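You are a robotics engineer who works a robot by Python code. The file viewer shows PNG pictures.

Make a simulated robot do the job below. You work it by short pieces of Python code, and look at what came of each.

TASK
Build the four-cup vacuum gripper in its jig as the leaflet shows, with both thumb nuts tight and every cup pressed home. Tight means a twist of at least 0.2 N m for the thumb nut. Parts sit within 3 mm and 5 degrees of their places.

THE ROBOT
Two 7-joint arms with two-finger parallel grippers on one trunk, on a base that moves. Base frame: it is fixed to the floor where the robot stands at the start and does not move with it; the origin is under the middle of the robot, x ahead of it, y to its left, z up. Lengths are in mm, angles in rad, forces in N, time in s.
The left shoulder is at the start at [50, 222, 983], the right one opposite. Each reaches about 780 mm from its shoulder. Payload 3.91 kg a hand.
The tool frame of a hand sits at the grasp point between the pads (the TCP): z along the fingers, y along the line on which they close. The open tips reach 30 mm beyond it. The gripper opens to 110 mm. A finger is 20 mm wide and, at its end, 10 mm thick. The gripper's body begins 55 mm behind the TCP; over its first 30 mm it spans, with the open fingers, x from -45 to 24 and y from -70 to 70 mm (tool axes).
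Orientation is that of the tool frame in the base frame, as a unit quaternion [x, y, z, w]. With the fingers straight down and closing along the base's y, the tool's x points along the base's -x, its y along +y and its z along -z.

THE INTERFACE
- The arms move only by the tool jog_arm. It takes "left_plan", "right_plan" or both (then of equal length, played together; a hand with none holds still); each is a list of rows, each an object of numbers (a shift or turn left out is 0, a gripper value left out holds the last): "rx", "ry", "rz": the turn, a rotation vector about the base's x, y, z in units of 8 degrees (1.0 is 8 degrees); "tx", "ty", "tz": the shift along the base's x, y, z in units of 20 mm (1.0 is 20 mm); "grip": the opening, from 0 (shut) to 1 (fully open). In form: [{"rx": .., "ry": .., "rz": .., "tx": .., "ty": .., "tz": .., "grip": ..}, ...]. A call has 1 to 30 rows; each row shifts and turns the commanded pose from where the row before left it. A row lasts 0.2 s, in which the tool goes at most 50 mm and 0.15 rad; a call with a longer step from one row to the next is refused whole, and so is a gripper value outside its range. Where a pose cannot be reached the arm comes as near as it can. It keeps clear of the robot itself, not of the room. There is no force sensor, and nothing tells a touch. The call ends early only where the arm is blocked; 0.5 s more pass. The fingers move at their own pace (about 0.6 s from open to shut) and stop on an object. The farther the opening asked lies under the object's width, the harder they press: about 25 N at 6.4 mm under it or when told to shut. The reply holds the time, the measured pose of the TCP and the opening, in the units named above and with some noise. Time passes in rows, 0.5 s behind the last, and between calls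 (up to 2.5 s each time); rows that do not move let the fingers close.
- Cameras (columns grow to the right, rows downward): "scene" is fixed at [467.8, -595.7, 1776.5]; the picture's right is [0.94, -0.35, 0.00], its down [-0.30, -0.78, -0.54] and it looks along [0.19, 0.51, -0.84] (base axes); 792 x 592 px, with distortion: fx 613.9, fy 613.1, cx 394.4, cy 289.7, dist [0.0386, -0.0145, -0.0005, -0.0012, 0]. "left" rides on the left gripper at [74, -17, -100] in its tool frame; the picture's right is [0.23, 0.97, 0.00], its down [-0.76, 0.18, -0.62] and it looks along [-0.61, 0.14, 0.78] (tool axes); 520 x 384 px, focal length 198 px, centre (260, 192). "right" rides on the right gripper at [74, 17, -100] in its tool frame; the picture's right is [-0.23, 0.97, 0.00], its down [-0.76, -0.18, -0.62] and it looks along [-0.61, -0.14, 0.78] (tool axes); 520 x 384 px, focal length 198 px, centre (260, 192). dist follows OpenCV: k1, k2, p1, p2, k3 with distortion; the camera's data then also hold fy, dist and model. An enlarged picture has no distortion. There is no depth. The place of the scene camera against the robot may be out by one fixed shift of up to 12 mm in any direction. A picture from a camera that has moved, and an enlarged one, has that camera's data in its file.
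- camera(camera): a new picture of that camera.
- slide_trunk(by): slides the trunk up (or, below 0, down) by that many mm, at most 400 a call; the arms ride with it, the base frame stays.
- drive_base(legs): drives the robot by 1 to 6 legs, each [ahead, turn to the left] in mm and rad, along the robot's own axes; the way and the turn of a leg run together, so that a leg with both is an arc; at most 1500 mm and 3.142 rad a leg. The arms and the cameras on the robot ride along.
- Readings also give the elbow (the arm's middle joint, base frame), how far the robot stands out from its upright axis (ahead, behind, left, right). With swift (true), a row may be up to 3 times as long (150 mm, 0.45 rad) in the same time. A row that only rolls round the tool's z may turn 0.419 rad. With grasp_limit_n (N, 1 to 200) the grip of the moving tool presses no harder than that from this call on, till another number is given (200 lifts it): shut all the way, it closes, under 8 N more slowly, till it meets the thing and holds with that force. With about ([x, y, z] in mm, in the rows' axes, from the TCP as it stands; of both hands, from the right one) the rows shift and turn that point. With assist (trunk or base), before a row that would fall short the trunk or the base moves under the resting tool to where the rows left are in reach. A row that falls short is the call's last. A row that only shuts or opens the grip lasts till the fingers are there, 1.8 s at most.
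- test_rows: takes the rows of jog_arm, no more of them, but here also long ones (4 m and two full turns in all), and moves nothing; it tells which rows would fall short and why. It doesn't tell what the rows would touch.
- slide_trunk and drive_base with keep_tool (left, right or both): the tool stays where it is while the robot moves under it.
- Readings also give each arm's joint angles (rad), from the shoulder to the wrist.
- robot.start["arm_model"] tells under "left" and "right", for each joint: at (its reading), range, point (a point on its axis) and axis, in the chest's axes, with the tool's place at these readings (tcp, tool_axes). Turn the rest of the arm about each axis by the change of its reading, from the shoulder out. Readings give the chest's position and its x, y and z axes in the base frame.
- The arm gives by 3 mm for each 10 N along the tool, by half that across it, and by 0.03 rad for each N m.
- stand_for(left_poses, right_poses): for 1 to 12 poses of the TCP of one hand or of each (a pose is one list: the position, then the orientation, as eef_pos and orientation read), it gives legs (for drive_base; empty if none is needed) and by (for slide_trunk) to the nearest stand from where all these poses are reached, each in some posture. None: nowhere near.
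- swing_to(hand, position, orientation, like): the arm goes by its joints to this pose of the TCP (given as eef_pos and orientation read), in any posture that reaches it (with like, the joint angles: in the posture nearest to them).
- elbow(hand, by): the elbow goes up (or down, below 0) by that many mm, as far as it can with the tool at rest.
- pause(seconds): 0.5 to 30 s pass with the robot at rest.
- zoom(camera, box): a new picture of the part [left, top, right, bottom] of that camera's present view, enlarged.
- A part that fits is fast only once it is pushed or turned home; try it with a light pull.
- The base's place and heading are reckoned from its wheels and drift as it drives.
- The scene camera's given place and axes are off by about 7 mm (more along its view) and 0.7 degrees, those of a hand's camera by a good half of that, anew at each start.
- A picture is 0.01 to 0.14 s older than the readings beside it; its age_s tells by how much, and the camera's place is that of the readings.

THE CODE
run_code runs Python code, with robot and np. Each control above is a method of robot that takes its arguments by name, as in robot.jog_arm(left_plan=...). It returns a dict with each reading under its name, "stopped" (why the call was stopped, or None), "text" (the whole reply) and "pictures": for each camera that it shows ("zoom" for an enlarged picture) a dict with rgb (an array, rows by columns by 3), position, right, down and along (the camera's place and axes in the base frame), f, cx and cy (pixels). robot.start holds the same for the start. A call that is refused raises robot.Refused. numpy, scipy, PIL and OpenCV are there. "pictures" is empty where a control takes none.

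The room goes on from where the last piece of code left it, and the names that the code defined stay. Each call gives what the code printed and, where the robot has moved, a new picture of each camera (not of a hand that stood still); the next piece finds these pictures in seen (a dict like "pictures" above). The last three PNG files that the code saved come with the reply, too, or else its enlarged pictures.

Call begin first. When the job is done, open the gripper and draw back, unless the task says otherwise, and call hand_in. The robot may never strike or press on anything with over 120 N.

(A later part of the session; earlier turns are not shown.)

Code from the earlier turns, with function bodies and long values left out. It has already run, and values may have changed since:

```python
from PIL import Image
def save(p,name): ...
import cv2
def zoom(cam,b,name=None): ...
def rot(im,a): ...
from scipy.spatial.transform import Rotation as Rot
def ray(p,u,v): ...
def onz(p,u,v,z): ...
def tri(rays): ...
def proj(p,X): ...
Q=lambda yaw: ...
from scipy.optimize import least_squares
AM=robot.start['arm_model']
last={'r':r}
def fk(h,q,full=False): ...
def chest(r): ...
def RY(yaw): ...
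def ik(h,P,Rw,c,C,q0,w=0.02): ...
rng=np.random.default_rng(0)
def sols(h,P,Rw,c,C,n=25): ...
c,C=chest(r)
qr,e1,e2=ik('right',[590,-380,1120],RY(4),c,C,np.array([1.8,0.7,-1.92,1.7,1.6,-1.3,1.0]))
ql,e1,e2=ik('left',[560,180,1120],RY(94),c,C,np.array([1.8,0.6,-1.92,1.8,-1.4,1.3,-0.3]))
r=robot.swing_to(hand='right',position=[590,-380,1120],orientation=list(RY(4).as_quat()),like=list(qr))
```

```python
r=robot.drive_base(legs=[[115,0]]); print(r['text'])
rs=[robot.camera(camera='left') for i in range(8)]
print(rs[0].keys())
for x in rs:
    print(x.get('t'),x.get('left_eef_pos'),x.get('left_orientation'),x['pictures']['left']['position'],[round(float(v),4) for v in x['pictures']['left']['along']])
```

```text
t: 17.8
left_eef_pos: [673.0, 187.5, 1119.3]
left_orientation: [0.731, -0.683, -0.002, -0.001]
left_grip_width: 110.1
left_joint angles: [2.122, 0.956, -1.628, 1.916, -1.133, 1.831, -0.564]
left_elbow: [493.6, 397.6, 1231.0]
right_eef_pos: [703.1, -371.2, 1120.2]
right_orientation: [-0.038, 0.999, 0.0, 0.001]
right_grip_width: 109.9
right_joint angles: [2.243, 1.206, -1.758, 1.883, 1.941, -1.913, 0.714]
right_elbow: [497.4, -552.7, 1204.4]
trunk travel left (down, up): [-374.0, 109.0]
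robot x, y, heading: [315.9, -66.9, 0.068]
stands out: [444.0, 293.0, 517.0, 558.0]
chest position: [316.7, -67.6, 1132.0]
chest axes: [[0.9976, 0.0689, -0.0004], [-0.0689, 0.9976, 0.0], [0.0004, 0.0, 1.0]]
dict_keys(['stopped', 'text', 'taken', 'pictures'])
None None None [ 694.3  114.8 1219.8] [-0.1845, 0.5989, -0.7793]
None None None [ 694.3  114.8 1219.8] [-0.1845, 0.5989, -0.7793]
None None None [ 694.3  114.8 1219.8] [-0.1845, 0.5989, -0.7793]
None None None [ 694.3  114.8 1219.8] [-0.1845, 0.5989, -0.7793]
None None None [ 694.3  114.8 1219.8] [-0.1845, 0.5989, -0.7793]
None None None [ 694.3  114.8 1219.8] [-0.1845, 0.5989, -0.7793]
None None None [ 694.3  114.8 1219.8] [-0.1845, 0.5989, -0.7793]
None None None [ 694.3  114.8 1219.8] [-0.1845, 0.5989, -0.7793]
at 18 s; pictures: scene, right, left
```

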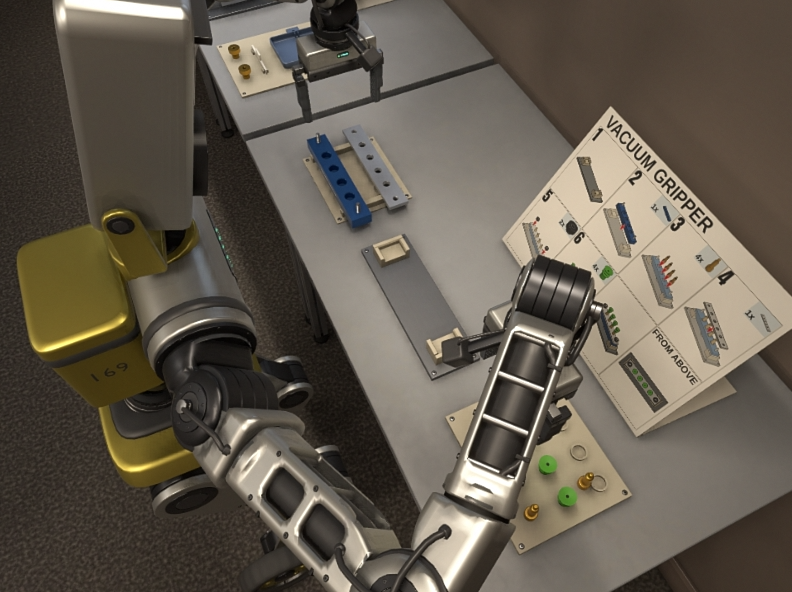

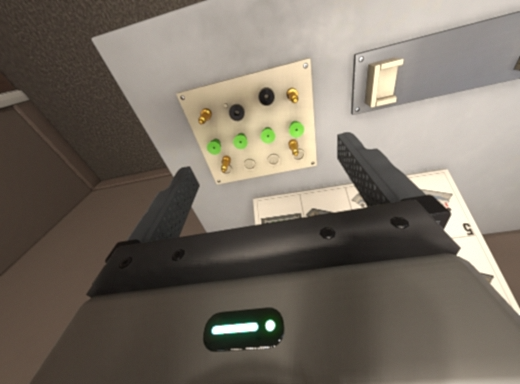

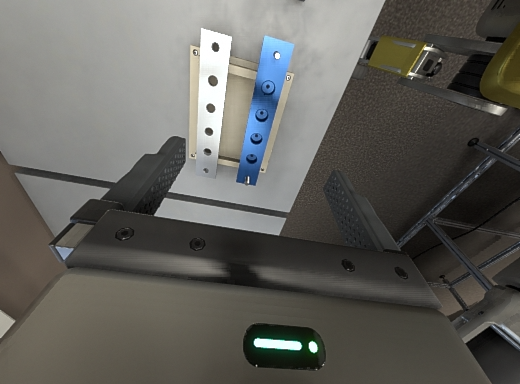

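```python
def pose(r,h): return np.array(r[h+'_eef_pos'],float),Rot.from_quat(r[h+'_orientation'])
def camR(p):
    M=np.array([p['right'],p['down'],p['along']],float).T
    return Rot.from_matrix(M)
for i in range(6):
    r=robot.pause(seconds=0.5)
    for h in ('left','right'):
        p=robot.camera(camera=h)['pictures'][h]
        P,R=pose(r,h)
        print(h,P,[float(v) for v in r[h+'_orientation']],p['position'],R.inv().apply(p['position']-P),np.degrees((R.inv()*camR(p)).as_rotvec()), np.degrees(camR(p).as_rotvec()))
```

```text
left [ 673.2  187.6 1119.5] [0.731, -0.683, -0.002, 0.0] [ 694.4  114.9 1220.1] [  73.68  -15.95 -100.86] [-32.5  -25.87  73.74] [  24.32 -162.82  -57.31]
right [ 703.2 -371.2 1120.3] [-0.038, 0.999, 0.0, 0.001] [ 626.5 -359.9 1221.3] [  75.42   17.09 -101.15] [-27.43 -34.47  98.83] [111.79  95.72  33.65]
left [ 673.3  187.6 1119.5] [0.731, -0.683, -0.002, 0.0] [ 694.6  114.9 1220. ] [  73.68  -16.05 -100.76] [-32.51 -25.86  73.74] [  24.33 -162.81  -57.3 ]
right [ 703.3 -371.2 1120.3] [-0.038, 0.999, 0.0, 0.001] [ 626.6 -359.9 1221.2] [  75.42   17.09 -101.05] [-27.43 -34.47  98.84] [111.8   95.71  33.65]
left [ 673.2  187.6 1119.5] [0.731, -0.683, -0.002, 0.0] [ 694.5  114.9 1220. ] [  73.68  -16.05 -100.76] [-32.51 -25.86  73.75] [  24.32 -162.81  -57.3 ]
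right [ 703.3 -371.2 1120.3] [-0.038, 0.999, 0.0, 0.001] [ 626.6 -359.9 1221.2] [  75.42   17.09 -101.05] [-27.43 -34.47  98.83] [111.8   95.72  33.65]
left [ 673.2  187.6 1119.5] [0.731, -0.683, -0.002, 0.0] [ 694.5  114.9 1220. ] [  73.68  -16.05 -100.76] [-32.51 -25.87  73.75] [  24.32 -162.81  -57.31]
right [ 703.3 -371.2 1120.3] [-0.038, 0.999, 0.0, 0.001] [ 626.6 -359.9 1221.2] [  75.42   17.09 -101.05] [-27.43 -34.47  98.83] [111.79  95.72  33.64]
left [ 673.2  187.6 1119.5] [0.731, -0.683, -0.002, 0.0] [ 694.5  114.9 1220. ] [  73.68  -16.05 -100.76] [-32.51 -25.87  73.75] [  24.32 -162.81  -57.31]
right [ 703.3 -371.2 1120.3] [-0.038, 0.999, 0.0, 0.001] [ 626.6 -359.9 1221.2] [  75.42   17.09 -101.05] [-27.43 -34.47  98.83] [111.79  95.72  33.64]
left [ 673.2  187.6 1119.5] [0.731, -0.683, -0.002, 0.0] [ 694.5  114.9 1220. ] [  73.68  -16.05 -100.76] [-32.51 -25.87  73.75] [  24.32 -162.81  -57.31]
right [ 703.3 -371.2 1120.3] [-0.038, 0.999, 0.0, 0.001] [ 626.6 -359.9 1221.2] [  75.42   17.09 -101.05] [-27.43 -34.47  98.83] [111.79  95.72  33.64]
at 21 s; pictures: scene
```

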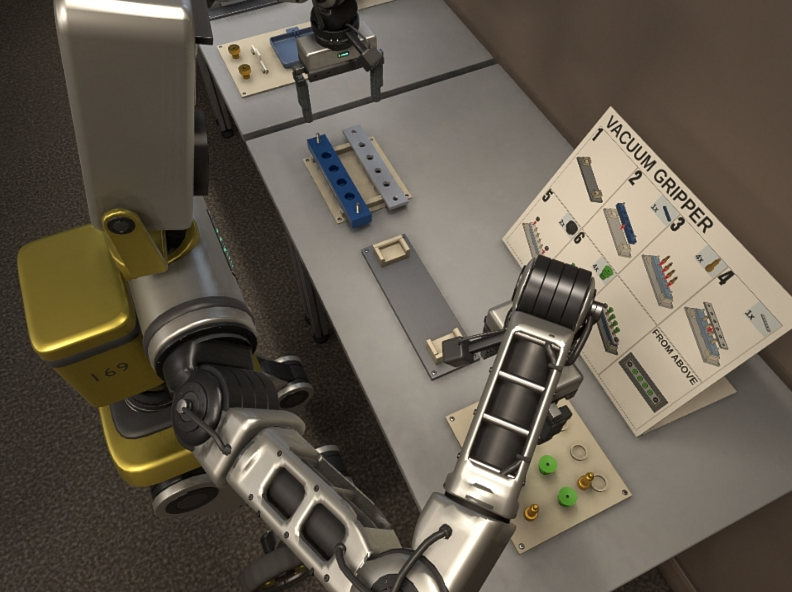

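```python
cmd={h:pose(r,h) for h in ('left','right')}
G={'left':1.0,'right':1.0}
last['r']=r
def mkrows(P0,R0,P1,R1,v=25.,w=0.12,n=None):
    d=np.array(P1,float)-P0; rv=(R1*R0.inv()).as_rotvec()
    if n is None: n=max(1,int(np.ceil(np.linalg.norm(d)/v-1e-6)),int(np.ceil(np.linalg.norm(rv)/w-1e-6)))
    s=d/n/20; a=np.degrees(rv/n)/8
    return [dict(tx=float(s[0]),ty=float(s[1]),tz=float(s[2]),rx=float(a[0]),ry=float(a[1]),rz=float(a[2])) for i in range(n)]
def jog(h,rows,**kw):
    for i in range(0,len(rows),30):
        r=robot.jog_arm(**{h+'_plan':rows[i:i+30]},**kw); last['r']=r
        if r['stopped']:
            print('STOPPED',r['stopped']); print(r['text']); cmd[h]=pose(r,h); raise RuntimeError('stopped')
    return r
def err(h,r=None):
    r=r or last['r']; P,R=pose(r,h)
    return P-cmd[h][0],np.degrees((R*cmd[h][1].inv()).as_rotvec())
def mv(h,P=None,R=None,d=None,v=25.,w=0.12,grip=None,hold=1,show=True,**kw):
    P0,R0=cmd[h]
    if P is None: P=P0+(np.array(d,float) if d is not None else 0)
    if R is None: R=R0
    rows=mkrows(P0,R0,P,R,v,w)
    if grip is not None:
        rows[0]['grip']=float(grip/110.)
    rows+= [dict(tx=0.) for i in range(hold)]
    r=jog(h,rows,**kw); cmd[h]=(np.array(P,float),R)
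    if show:
        e=err(h); print(h,'at',np.array(r[h+'_eef_pos']),'err',e[0],e[1],'grip',r[h+'_grip_width'],'t',r['t'])
    return r
r=mv('left',[690,215,1010],RY(94.5)); print(r['text'])
r=mv('right',[740,-395,1010],RY(4.3)); print(r['text'])
```

```text
left at [ 690.5  216.4 1009.5] err [ 0.5  1.4 -0.5] [ 0.25 -0.07 -0.2 ] grip 110.1 t 22.3
t: 22.3
left_eef_pos: [690.5, 216.4, 1009.5]
left_orientation: [0.733, -0.68, -0.001, -0.002]
left_grip_width: 110.1
left_joint angles: [1.894, 1.072, -1.721, 2.0, -1.379, 1.628, -0.641]
left_elbow: [484.7, 417.8, 1179.8]
right_eef_pos: [703.2, -371.3, 1120.4]
right_orientation: [-0.038, 0.999, 0.0, 0.001]
right_grip_width: 109.9
right_joint angles: [2.243, 1.206, -1.758, 1.883, 1.941, -1.913, 0.714]
right_elbow: [500.8, -548.5, 1202.6]
left joints allow a turn about the tool's z of: [2.269, -3.665]
trunk travel left (down, up): [-374.0, 109.0]
robot x, y, heading: [317.4, -67.8, 0.074]
stands out: [462.0, 293.0, 539.0, 558.0]
chest position: [316.8, -67.6, 1132.0]
chest axes: [[0.9976, 0.0689, 0.0002], [-0.0689, 0.9976, 0.0001], [-0.0002, -0.0001, 1.0]]
right at [ 739.8 -397.1 1008.5] err [-0.2 -2.1 -1.5] [ 0.   -0.11  0.06] grip 109.9 t 23.8
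t: 23.8
left_eef_pos: [690.6, 216.4, 1009.8]
left_orientation: [0.733, -0.68, -0.001, -0.002]
left_grip_width: 110.1
left_joint angles: [1.894, 1.072, -1.721, 2.0, -1.377, 1.628, -0.641]
left_elbow: [485.1, 420.5, 1182.7]
right_eef_pos: [739.8, -397.1, 1008.5]
right_orientation: [-0.038, 0.999, 0.0, 0.001]
right_grip_width: 109.9
right_joint angles: [1.99, 1.265, -1.845, 1.866, 1.724, -1.655, 0.583]
right_elbow: [501.1, -556.7, 1170.7]
right joints allow a turn about the tool's z of: [2.443, -3.491]
trunk travel left (down, up): [-374.0, 109.0]
robot x, y, heading: [317.4, -67.8, 0.073]
stands out: [462.0, 293.0, 539.0, 565.0]
chest position: [316.9, -67.4, 1132.0]
chest axes: [[0.9976, 0.0689, 0.0001], [-0.0689, 0.9976, -0.0002], [-0.0001, 0.0001, 1.0]]
at 24 s; pictures: scene, right, left
```

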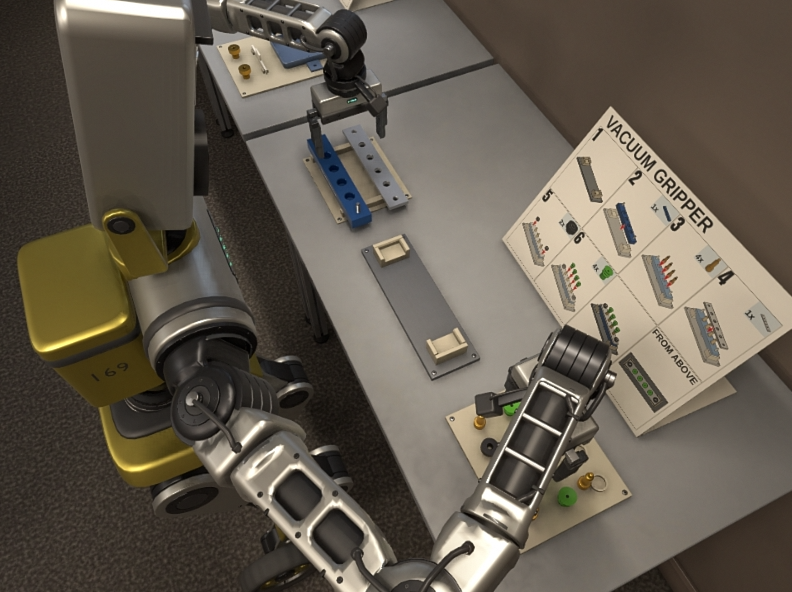

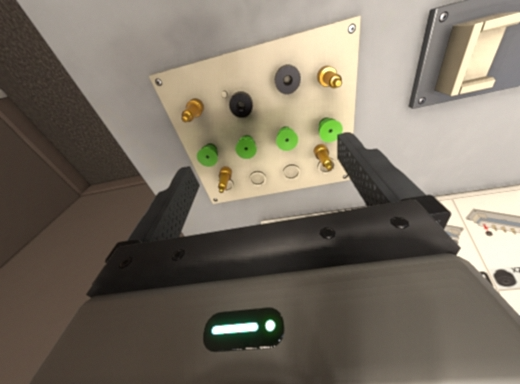

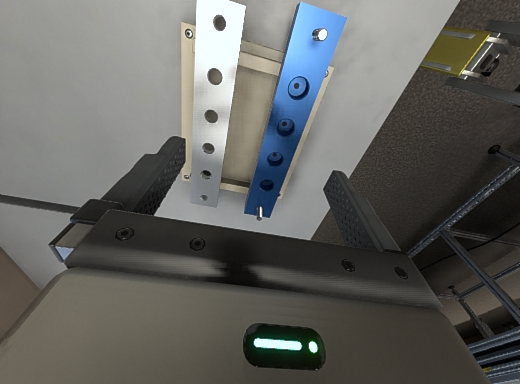

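```python
for i in range(3): mv('right',d=[0,0,0])
mv('right',d=[0,1,0]); mv('right',d=[0,1,0]); mv('right',d=[0,0,1]);mv('right',d=[0,0,1]); mv('right',d=[1,0,0]);mv('right',d=[-1,0,0]); mv('right',d=[0,-2,-2])
mv('right',d=[0,0,20]);mv('right',d=[0,0,-20]);mv('right',d=[0,20,0]);mv('right',d=[0,-20,0]);mv('right',d=[20,0,0]);mv('right',d=[-20,0,0])
```

```text
right at [ 739.7 -397.3 1008.1] err [-0.3 -2.3 -1.9] [ 0.   -0.11  0.06] grip 109.9 t 24.3
right at [ 739.6 -397.4 1008.2] err [-0.4 -2.4 -1.8] [ 0.   -0.11  0.06] grip 109.9 t 24.8
right at [ 739.6 -397.4 1008.3] err [-0.4 -2.4 -1.7] [ 0.   -0.11  0.06] grip 109.9 t 25.3
right at [ 739.5 -395.4 1008.9] err [-0.5 -1.4 -1.1] [ 0.   -0.11  0.06] grip 109.9 t 26.3
right at [ 739.5 -395.5 1008.9] err [-0.5 -2.5 -1.1] [ 0.   -0.11  0.06] grip 109.9 t 26.7
right at [ 740.1 -394.4 1011. ] err [ 0.1 -1.4  0. ] [ 0.   -0.11  0.06] grip 109.9 t 27.4
right at [ 740.3 -394.2 1011.5] err [ 0.3 -1.2 -0.5] [ 0.   -0.11  0.06] grip 109.9 t 27.9
right at [ 740.5 -394.4 1010.6] err [-0.5 -1.4 -1.4] [ 0.   -0.11  0.06] grip 109.9 t 28.4
right at [ 740.9 -394.2 1010.2] err [ 0.9 -1.2 -1.8] [ 0.   -0.11  0.06] grip 109.9 t 29.1
right at [ 740.  -396.8 1009.1] err [ 0.  -1.8 -0.9] [ 0.   -0.11  0.06] grip 109.9 t 29.6
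right at [ 740.5 -396.2 1029.9] err [ 0.5 -1.2 -0.1] [ 0.   -0.11 -0.06] grip 109.9 t 30.3
right at [ 738.3 -396.5 1010.4] err [-1.7 -1.5  0.4] [ 0.   -0.11  0.06] grip 109.9 t 30.8
right at [ 739.7 -376.2 1011.1] err [-0.3 -1.2  1.1] [ 0.   -0.11  0.06] grip 109.9 t 31.5
right at [ 739.7 -396.7 1009.9] err [-0.3 -1.7 -0.1] [ 0.   -0.11  0.06] grip 109.9 t 32.2
right at [ 759.7 -395.7 1008.8] err [-0.3 -0.7 -1.2] [0.   0.   0.06] grip 109.9 t 33.0
right at [ 739.  -396.8 1008.2] err [-1.  -1.8 -1.8] [ 0.01 -0.23  0.06] grip 109.9 t 33.6
at 34 s; pictures: scene
```

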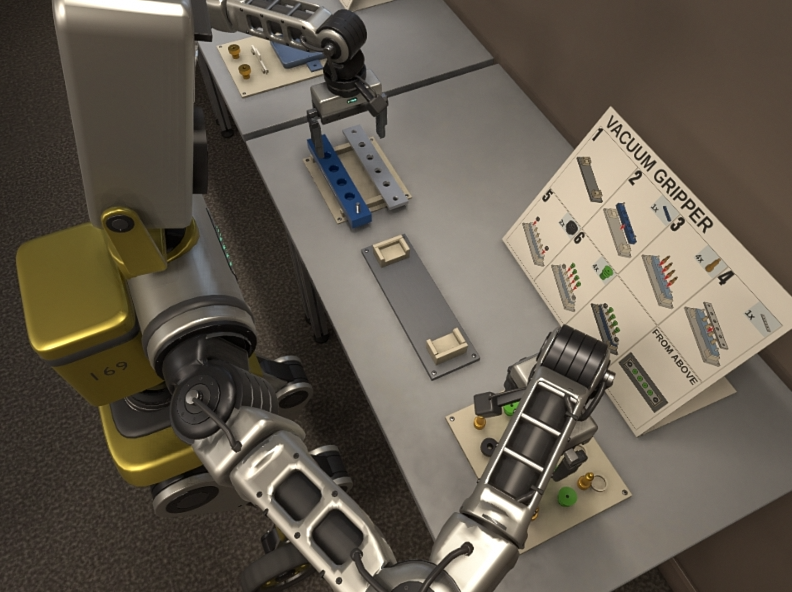

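```python
def J(h): return np.array(last['r'][h+'_joint angles'])
def now(h): return pose(last['r'],h)
for i in range(3):
    r=mv('right',d=[0,0,0],hold=6); print(J('right'),r['right_elbow'],r['chest position'])
def fine(h,T,tol=0.3,n=8,gain=0.7,axes=(1,1,1),show=False,R=None):
    T=np.array(T,float); ax=np.array(axes,float)
    for i in range(n):
        e=(T-now(h)[0])*ax
        if np.abs(e).max()<=tol: break
        mv(h,d=np.clip(gain*e,-3,3),hold=2,show=False)
        if show: print(i,now(h)[0]-T,cmd[h][0]-T)
    print(h,'fine',now(h)[0],'res',now(h)[0]-T,'cmd off',cmd[h][0]-T,'n',i)
fine('right',[740,-395,1010],show=True)
mv('right',d=[0,0,-10],v=3); fine('right',[740,-395,1000],show=True)
for i in range(10): mv('right',d=[0,0,-1],hold=1)
```

```text
right at [ 738.8 -396.8 1008.5] err [-1.2 -1.8 -1.5] [ 0.   -0.11  0.06] grip 109.9 t 35.1
[ 1.97  1.27 -1.83  1.87  1.72 -1.66  0.59] [500.8, -555.2, 1172.7] [316.9, -68.5, 1134.7]
right at [ 738.8 -396.9 1008.5] err [-1.2 -1.9 -1.5] [ 0.   -0.11  0.06] grip 109.9 t 36.6
[ 1.97  1.27 -1.83  1.87  1.72 -1.66  0.59] [500.8, -555.2, 1172.7] [316.9, -68.5, 1134.7]
right at [ 738.8 -396.9 1008.5] err [-1.2 -1.9 -1.5] [ 0.   -0.11  0.06] grip 109.9 t 38.1
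[ 1.97  1.27 -1.83  1.87  1.72 -1.66  0.59] [500.8, -555.2, 1172.7] [316.9, -68.5, 1134.7]
0 [ 0.3 -0.2  0.6] [0.84 1.33 1.05]
1 [-0.4 -1.1 -0.1] [0.63 1.47 0.63]
2 [1.1 1.1 0.7] [0.91 2.24 0.7 ]
3 [-1.2  0.2 -0.2] [0.14 1.47 0.21]
4 [ 0.5  0.2 -0.1] [0.98 1.33 0.35]
5 [1.1 0.3 0.6] [0.63 1.19 0.42]
6 [-0.5  0.3 -0.6] [-0.14  0.98  0.  ]
7 [-0.5  0.2 -0.5] [0.21 0.77 0.42]
right fine [ 739.5 -394.8 1009.5] res [-0.5  0.2 -0.5] cmd off [0.21 0.77 0.42] n 7
right at [ 738.9 -395.9  999.4] err [-1.31 -1.67 -1.02] [ 0.   -0.11  0.06] grip 109.9 t 45.0
0 [-0.2  0.2  0.7] [0.98 1.4  0.84]
1 [ 0.  -0.3  0. ] [1.12 1.26 0.35]
2 [-0.1 -0.4  0. ] [1.12 1.47 0.35]
3 [-0.6  0.  -1.1] [1.19 1.75 0.35]
4 [1.7 0.9 1.1] [1.61 1.75 1.12]
5 [ 1.2  0.2 -1.3] [0.42 1.12 0.35]
6 [ 1.2  0.1 -1.3] [-0.42  0.98  1.26]
7 [-1.9  0.8 -0.6] [-1.26  0.91  2.17]
right fine [ 738.1 -394.2  999.4] res [-1.9  0.8 -0.6] cmd off [-1.26  0.91  2.17] n 7
right at [ 737.3 -396.7 1000.9] err [-1.44 -2.61 -0.27] [ 0.   -0.11  0.06] grip 109.9 t 51.0
right at [ 737.6 -395.9  999.6] err [-1.14 -1.81 -0.57] [ 0.   -0.11  0.06] grip 109.9 t 51.5
right at [ 737.  -395.7  999.7] err [-1.74 -1.61  0.53] [ 0.   -0.11  0.06] grip 109.9 t 52.1
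right at [ 737.6 -394.7  997.1] err [-1.14 -0.61 -1.07] [ 0.   -0.11  0.06] grip 109.9 t 52.5
right at [ 737.2 -396.6  997. ] err [-1.54 -2.51 -0.17] [ 0.   -0.11  0.06] grip 109.9 t 53.0
right at [ 738.3 -396.9  996.2] err [-0.44 -2.81  0.03] [ 0.   -0.11  0.06] grip 109.9 t 53.5
right at [ 738.3 -396.9  996.1] err [-0.44 -2.81  0.93] [ 0.   -0.11  0.06] grip 109.9 t 54.0
right at [ 739.2 -395.9  995.5] err [ 0.46 -1.81  1.33] [ 0.   -0.11  0.06] grip 109.9 t 54.5
right at [ 737.2 -394.7  991.9] err [-1.54 -0.61 -1.27] [ 0.   -0.11 -0.06] grip 109.9 t 55.0
right at [ 737.3 -395.4  991.3] err [-1.44 -1.31 -0.87] [ 0.   -0.11  0.06] grip 109.9 t 55.5
at 56 s; pictures: scene, right
```

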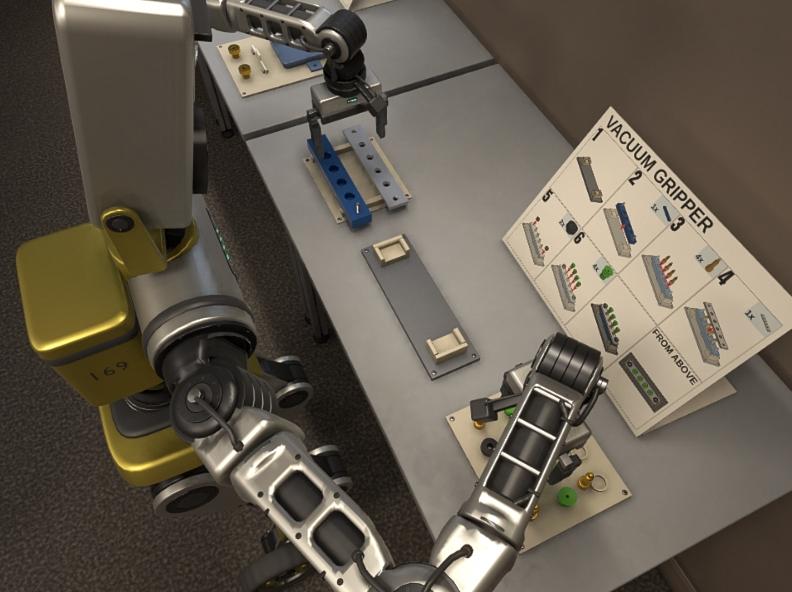

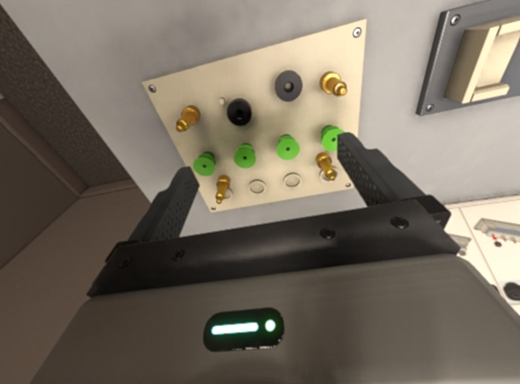

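```python
cmd['right']=(cmd['right'][0]+np.array([-0.8,-1.6,-0.5]),cmd['right'][1])
def pic(h): return robot.camera(camera=h)['pictures'][h]
def zat(h,X,half,p0=None):
    p0=p0 or pic(h)
    u,v=proj(p0,X); z=(np.array(X)-p0['position'])@p0['along']
    W,H=p0['rgb'].shape[1],p0['rgb'].shape[0]
    pts=proj(p0,np.array(X)+half*np.array([[1,1,0],[1,-1,0],[-1,1,0],[-1,-1,0],[0,0,1],[0,0,-1]]))
    l,t=pts.min(0); rr,b=pts.max(0)
    hw=max((rr-l)/2,(b-t)/2*W/H,W/12); hh=hw*H/W
    u,v=(l+rr)/2,(t+b)/2
    u=np.clip(u,hw,W-hw); v=np.clip(v,hh,H-hh)
    return zoom(h,[u-hw,v-hh,u+hw,v+hh])
def rect(p,X,half,res=0.1,halfy=None):
    # top view: columns -> -y (robot's right), rows -> -x (ahead is up)
    hy=halfy or half
    gx=np.arange(half,-half-1e-9,-res); gy=np.arange(hy,-hy-1e-9,-res)
    XX,YY=np.meshgrid(gx,gy,indexing='ij')
    Pw=np.stack([X[0]+XX,X[1]+YY,np.full_like(XX,X[2])],-1)
    uv=proj(p,Pw).astype(np.float32)-0.5
    return cv2.remap(p['rgb'],uv[...,0],uv[...,1],cv2.INTER_CUBIC)
pr=pic('right'); pl=pic('left')
F={}
for n,(u,v,z) in dict(t1=(152,88,866),t2=(357,32,866),t3=(213,208,866),t4=(348,185,866),c4=(204,165,892),c3=(245,155,892),c2=(288,147,892),j3=(455,19,870),j4=(430,107,870),n2=(239,113,882),n1=(289,86,882)).items(): F[n]=onz(pr,u,v,z)
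for n,(u,v,z) in dict(r1=(188,34,866),r2=(187,177,866),p6=(220,23,890),p5=(214,76,890),p2=(206,175,890),p1=(204,198,890),m1=(298,87,902),m4=(267,185,902)).items(): F[n]=onz(pl,u,v,z)
print(F)
T=[rect(zat('right',F[n],16,pr),F[n],16) for n in ('t1','t2','c3','c2','j4','n1')]
U=[rect(zat('left',F[n],16,pl),F[n],16) for n in ('r1','r2','p6','p5','m1','m4')]
Image.fromarray(np.vstack([np.hstack(T),np.hstack(U)])).save('z0.png')
```

```text
{'t1': array([ 687.71, -499.85,  866.  ]), 't2': array([ 673.93, -298.1 ,  866.  ]), 't3': array([ 860.75, -488.84,  866.  ]), 't4': array([ 847.16, -285.82,  866.  ]), 'c4': array([ 769.84, -466.34,  892.  ]), 'c3': array([ 764.48, -416.48,  892.  ]), 'c2': array([ 762.18, -368.03,  892.  ]), 'j3': array([ 677.67, -219.12,  870.  ]), 'j4': array([ 750.34, -213.42,  870.  ]), 'n2': array([ 721.41, -414.52,  882.  ]), 'n1': array([ 704.38, -362.08,  882.  ]), 'r1': array([777.34, 163.63, 866.  ]), 'r2': array([764.44, 334.58, 866.  ]), 'p6': array([745.55, 145.87, 890.  ]), 'p5': array([743.97, 186.54, 890.  ]), 'p2': array([735.27, 304.75, 890.  ]), 'p1': array([732.42, 346.11, 890.  ]), 'm1': array([664.78, 169.16, 902.  ]), 'm4': array([655.47, 287.49, 902.  ])}
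at 56 s; pictures: z0.png
```

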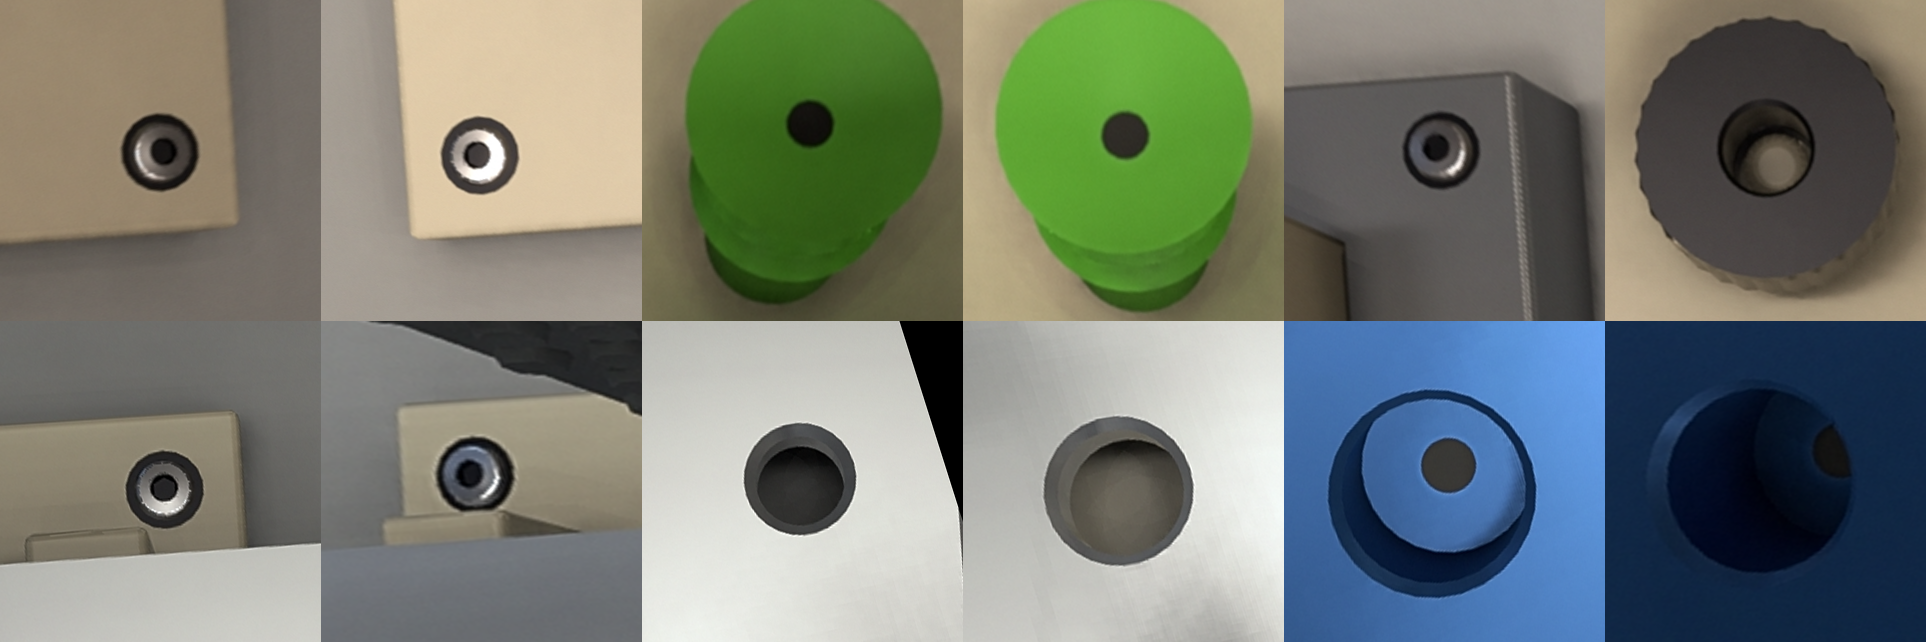

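```python
from scipy import ndimage as ndi
def circ(p,X,r0,search=6.,dr=0.12,res=0.1,sign=0,arc=None,dbg=None):
    """fit a horizontal circle of radius ~r0 near X; returns centre on plane z=X[2], radius, score"""
    half=r0*(1+dr)+search+1; half=np.ceil(half)
    im=rect(p,X,half,res).astype(np.float32)
    ims=cv2.GaussianBlur(np.log(im+12),(0,0),1.2)
    gr=np.gradient(ims,axis=0); gc=np.gradient(ims,axis=1)
    N=im.shape[0]; c0=(N-1)/2
    th=np.linspace(0,2*np.pi,72,endpoint=False) if arc is None else np.radians(np.linspace(arc[0],arc[1],60))
    # th measured from +x toward +y
    ur,uc=-np.cos(th),-np.sin(th)
    def resp(cr,cc,rr,order=1):
        R_=cr[...,None]+rr[...,None]*ur; C_=cc[...,None]+rr[...,None]*uc
        if order==0:
            i=np.clip(np.round(R_).astype(int),0,N-1); j=np.clip(np.round(C_).astype(int),0,N-1)
            g=gr[i,j]*ur[:,None]+gc[i,j]*uc[:,None]
        else:
            g=np.stack([ndi.map_coordinates(gr[...,k],[R_,C_],order=1)*ur+ndi.map_coordinates(gc[...,k],[R_,C_],order=1)*uc for k in range(3)],-1)
        if sign: return np.maximum(0,sign*g.sum(-1))/1.732
        return np.linalg.norm(g,axis=-1)
    s=np.arange(-search,search+1e-6,0.2)/res; rs=np.arange(r0*(1-dr),r0*(1+dr)+1e-6,0.15)/res
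    best=(-1,)
    A,B=np.meshgrid(c0+s,c0+s,indexing='ij')
    for rr in rs:
        sc=np.sqrt(resp(A,B,np.full_like(A,rr),0)).mean(-1)
        k=np.unravel_index(sc.argmax(),sc.shape)
        if sc[k]>best[0]: best=(sc[k],A[k],B[k],rr)
    _,cr,cc,rr=best
    for it in range(2):
        offs=np.arange(-3,3.01,0.25)
        g=resp(np.full(len(offs),cr),np.full(len(offs),cc),rr+offs)
        k=g.argmax(0); wgt=g.max(0); rad=rr+offs[k]
        pr_,pc_=cr+rad*ur,cc+rad*uc
        w=np.minimum(wgt/np.median(wgt+1e-9),1)
        s_=least_squares(lambda x:w*(np.hypot(pr_-x[0],pc_-x[1])-x[2]),[cr,cc,rr],loss='soft_l1',f_scale=0.5)
        cr,cc,rr=s_.x
    rms=np.sqrt(np.mean(s_.fun**2))*res
    if dbg is not None:
        d=np.ascontiguousarray(im.astype(np.uint8))
        for a_,b_ in zip(cr+rr*ur,cc+rr*uc): cv2.circle(d,(int(round(b_)),int(round(a_))),1,(255,0,0),-1)
        dbg.append(cv2.resize(d,(200,200),interpolation=cv2.INTER_AREA))
    return np.array([X[0]-(cr-c0)*res,X[1]-(cc-c0)*res,X[2]]),rr*res,float(best[0]),rms
def sheet(L,name,cols=8):
    if not L: return
    L=list(L); cols=min(cols,len(L))
    while len(L)%cols: L.append(np.zeros_like(L[0]))
    Image.fromarray(np.vstack([np.hstack(L[i:i+cols]) for i in range(0,len(L),cols)])).save(name)
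F.update(j1=np.array([657.,52,870]),j2=np.array([731.,57,870]),c1=np.array([758.,-318,892]),p4=np.array([741.,226,890]),p3=np.array([738.,265,890]),m2=np.array([661.7,208.6,902]),m3=np.array([658.6,248,902]),r3=np.array([637.,152,866]),r4=np.array([624.,323,866]))
RAD={k:{'t':3.8,'j':3.8,'r':3.8,'c':2.35,'n':4.8,'m':10.3,'p':7.4}[k[0]] for k in F}; RAD['p1']=RAD['p6']=5.6
# mask of what the hand hides
def visible(h,p0,X,m=8):
    if (np.array(X)-p0['position'])@p0['along']<20: return False
    u,v=proj(p0,X)
    if not(m<u<520-m and m<v<384-m): return False
    poly={'right':[(0,384),(85,295),(105,245),(135,235),(178,165),(192,165),(202,185),(182,236),(365,206),(335,160),(336,130),(352,128),(385,150),(425,192),(452,205),(460,250),(520,300),(520,384)],
          'left':[(0,330),(50,240),(72,205),(100,198),(138,155),(175,133),(188,136),(188,165),(158,215),(342,243),(322,195),(332,168),(345,170),(395,245),(420,252),(520,384),(0,384)]}[h]
    return cv2.pointPolygonTest(np.array(poly,np.float32),(float(u),float(v)),True)<-m
OBS=[]
def observe(h,names,dbg=None,search=6.):
    r=robot.pause(seconds=0.5); last['r']=r
    p0=pic(h); vid=len({o['vid'] for o in OBS})
    for n in names:
        if not visible(h,p0,F[n]): continue
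        p=zat(h,F[n],RAD[n]+8,p0)
        X,rad,sc,rms=circ(p,F[n],RAD[n],search=search,sign=1,dbg=dbg)
        d=X-p['position']; xy=np.array([d@p['right'],d@p['down']])/(d@p['along'])
        OBS.append(dict(h=h,n=n,vid=vid,xy=xy,pos=np.array(p['position']),R=camR(p),X=X,rad=rad,sc=sc,rms=rms,tool=pose(r,h),q=J(h)))
        print(vid,h,n,X,round(rad,2),round(sc,2),round(rms,3))
dbg=[]
observe('right',list(F),dbg); observe('left',list(F),dbg); sheet(dbg,'z0.png')
```

```text
0 right t1 [ 688.53 -499.85  866.  ] 3.76 0.77 0.031
0 right t2 [ 674.43 -298.    866.  ] 3.83 0.63 0.019
0 right t3 [ 862.06 -488.52  866.  ] 3.65 0.63 0.032
0 right c4 [ 771.61 -466.35  892.  ] 2.31 0.51 0.023
0 right c3 [ 768.15 -417.3   892.  ] 2.29 0.6 0.023
0 right c2 [ 764.7  -368.27  892.  ] 2.32 0.54 0.025
0 right j3 [ 678.56 -218.7   870.  ] 3.8 0.67 0.026
0 right j4 [ 751.34 -213.16  870.  ] 3.76 0.67 0.026
0 right n2 [ 722.07 -414.31  882.  ] 4.54 0.28 0.064
0 right n1 [ 705.61 -362.23  882.  ] 4.84 0.66 0.031
1 left r1 [776.59 163.18 866.  ] 3.85 0.7 0.022
1 left p6 [745.89 146.08 890.  ] 5.58 0.69 0.02
1 left p5 [743.11 186.99 890.  ] 7.45 0.6 0.025
1 left p2 [735.18 304.68 890.  ] 7.35 0.32 0.144
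1 left p1 [732.4  345.81 890.  ] 5.64 0.27 0.036
1 left m1 [663.63 170.37 902.  ] 10.37 0.66 0.027
1 left m4 [655.62 288.06 902.  ] 9.17 0.51 0.03
1 left p4 [740.48 226.05 890.  ] 7.47 0.5 0.022
1 left p3 [737.83 265.21 890.  ] 7.47 0.53 0.029
1 left m2 [660.88 209.79 902.  ] 10.41 0.35 0.033
1 left m3 [658.37 248.72 902.  ] 9.15 0.36 0.05
1 left r3 [634.84 153.47 866.  ] 3.85 0.3 0.114
1 left r4 [622.46 325.89 866.  ] 3.59 0.39 0.12
at 57 s; pictures: scene, z0.png
```

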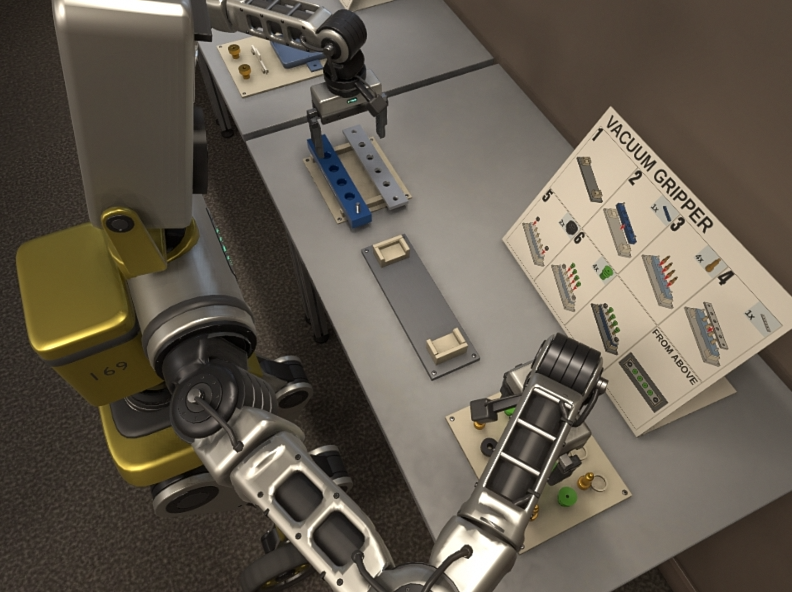

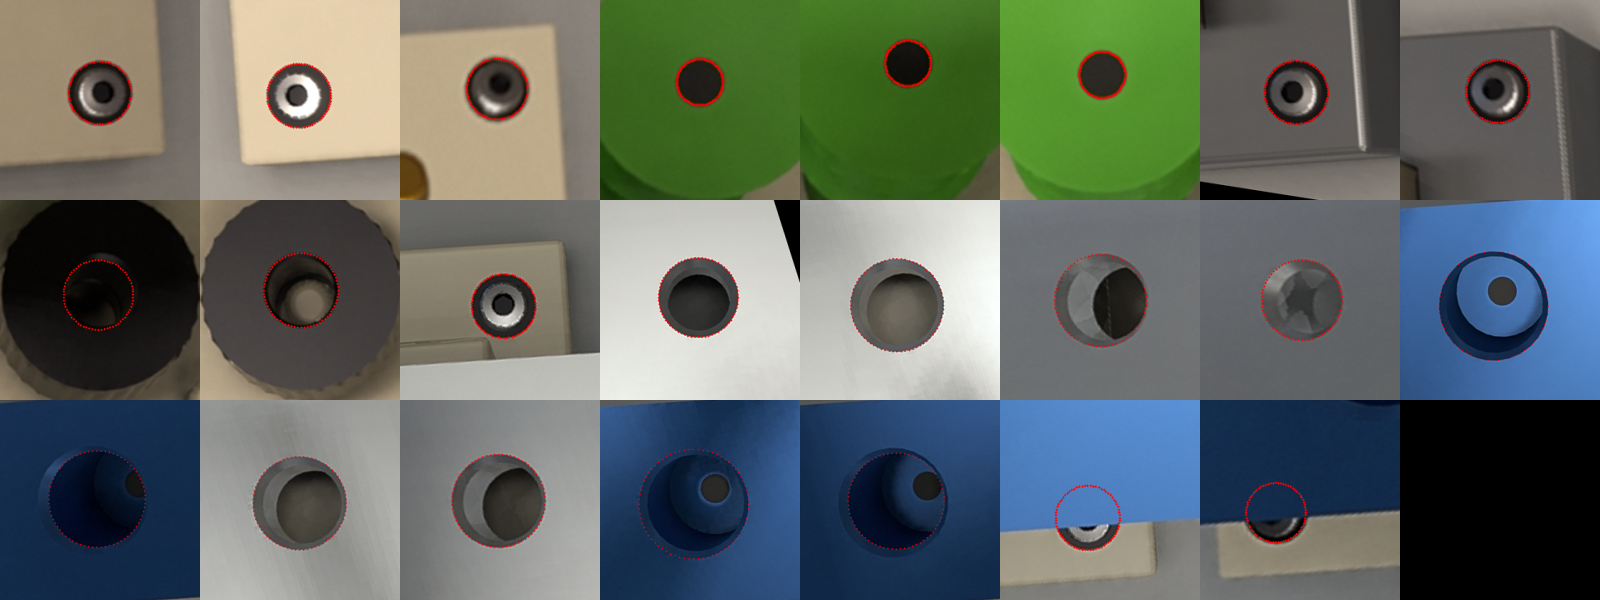

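```python
def RT(yaw,tx=0,ty=0):
    # yaw about base z, then tilts about the tool's own x and y (degrees)
    return RY(yaw)*Rot.from_euler('xy',[tx,ty],degrees=True)
for o in OBS:
    if o['rms']<0.045: F[o['n']]=o['X'].copy()
import io,contextlib
def quiet(f,*a,**k):
    b=io.StringIO()
    with contextlib.redirect_stdout(b): f(*a,**k)
    return b.getvalue()
dbg=[]
LN=[n for n in F if n[0] in 'rpmj']
for P,R in [([700,270,1000],RY(94)),([720,230,1000],RY(10)),([690,220,1010],RY(180)),([690,170,1010],RY(265)),([700,-10,1000],RY(265)),([700,-60,1000],RY(184)),([700,-40,1000],RY(94)),([720,30,990],RT(94,0,-20)),([720,-20,1000],RY(10))]:
    mv('left',P,R,v=35,w=0.14); n0=len(OBS); quiet(observe,'left',LN,dbg)
    print([(o['n'],o['X'][:2].round(1).tolist()) for o in OBS[n0:] if o['rms']<0.045 and abs(o['rad']/RAD[o['n']]-1)<0.05])
mv('left',[690,230,1010],RY(94),v=35,w=0.14)
sheet([cv2.resize(d,(120,120)) for d in dbg],'z0.png',14)
```

```text
left at [ 700.7  268.8 1001.2] err [ 0.7 -1.2  1.2] [ 0.01 -0.16 -0.19] grip 110.1 t 57.5
[('r2', [766.7, 336.5]), ('p5', [744.6, 189.4]), ('p2', [736.8, 306.4]), ('m1', [665.2, 172.5]), ('p4', [742.0, 228.4]), ('p3', [739.4, 267.3]), ('m2', [662.5, 211.7]), ('m3', [659.8, 251.1])]
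left at [ 719.1  231.  1001. ] err [-0.9  1.   1. ] [ 0.    0.   -0.24] grip 110.1 t 60.8
[('p6', [750.8, 145.9]), ('p5', [748.1, 186.9]), ('m1', [668.8, 170.0]), ('m4', [661.0, 288.1]), ('j2', [735.3, 62.8]), ('m2', [666.2, 209.4]), ('m3', [663.6, 248.8]), ('r4', [629.2, 324.5])]
left at [ 689.6  220.1 1011.5] err [-0.4  0.1  1.5] [0.   0.11 0.34] grip 110.1 t 66.1
[('r1', [774.3, 160.3]), ('p6', [744.1, 144.4]), ('p5', [741.4, 185.3]), ('p2', [733.5, 302.0]), ('p1', [730.7, 342.8]), ('m1', [661.3, 167.9]), ('j1', [652.6, 55.2]), ('j2', [726.3, 60.5]), ('p4', [738.7, 224.3]), ('p3', [736.1, 263.2]), ('m2', [658.7, 207.3]), ('m3', [656.1, 246.6])]
left at [ 687.7  170.6 1011.4] err [-2.3  0.6  1.4] [ 0.08 -0.08  0.13] grip 110.1 t 69.2
[('p6', [749.0, 140.7]), ('p5', [746.0, 181.7]), ('m1', [666.8, 164.4]), ('j1', [659.5, 51.0]), ('j2', [733.2, 56.0]), ('p4', [743.2, 220.7]), ('p3', [740.4, 259.5]), ('m2', [664.2, 203.7]), ('m3', [661.5, 242.8]), ('r3', [638.4, 146.6])]
left at [ 698.6   -8.1 1002.1] err [-1.4  1.9  2.1] [-0.08  0.08 -0.11] grip 110.1 t 71.5
[('j1', [659.6, 51.2]), ('j2', [732.8, 56.1])]
left at [ 699.6  -59.3 1001.6] err [-0.4  0.7  1.6] [0.23 0.12 0.01] grip 110.1 t 74.7
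[('j4', [744.6, -213.3]), ('j1', [652.9, 54.2]), ('j2', [726.5, 58.9])]
left at [ 698.5  -40.1 1001.1] err [-1.5 -0.1  1.1] [ 0.25 -0.07 -0.03] grip 110.1 t 77.9
[]
left at [719.4  29.7 993.3] err [-0.6 -0.3  3.3] [ 0.23 -0.2  -0.  ] grip 110.1 t 79.4
[('r1', [778.0, 163.2]), ('p6', [747.3, 143.3])]
left at [ 719.5  -18.9 1001.8] err [-0.5  1.1  1.8] [ 0.13 -0.22 -0.13] grip 110.1 t 82.8
[('j1', [663.1, 56.6]), ('j2', [736.7, 61.8]), ('r3', [641.8, 149.4])]
left at [ 690.2  229.8 1010.8] err [ 0.2 -0.2  0.8] [-0.08  0.08  0.3 ] grip 110.1 t 86.0
at 86 s; pictures: scene, left, z0.png
```

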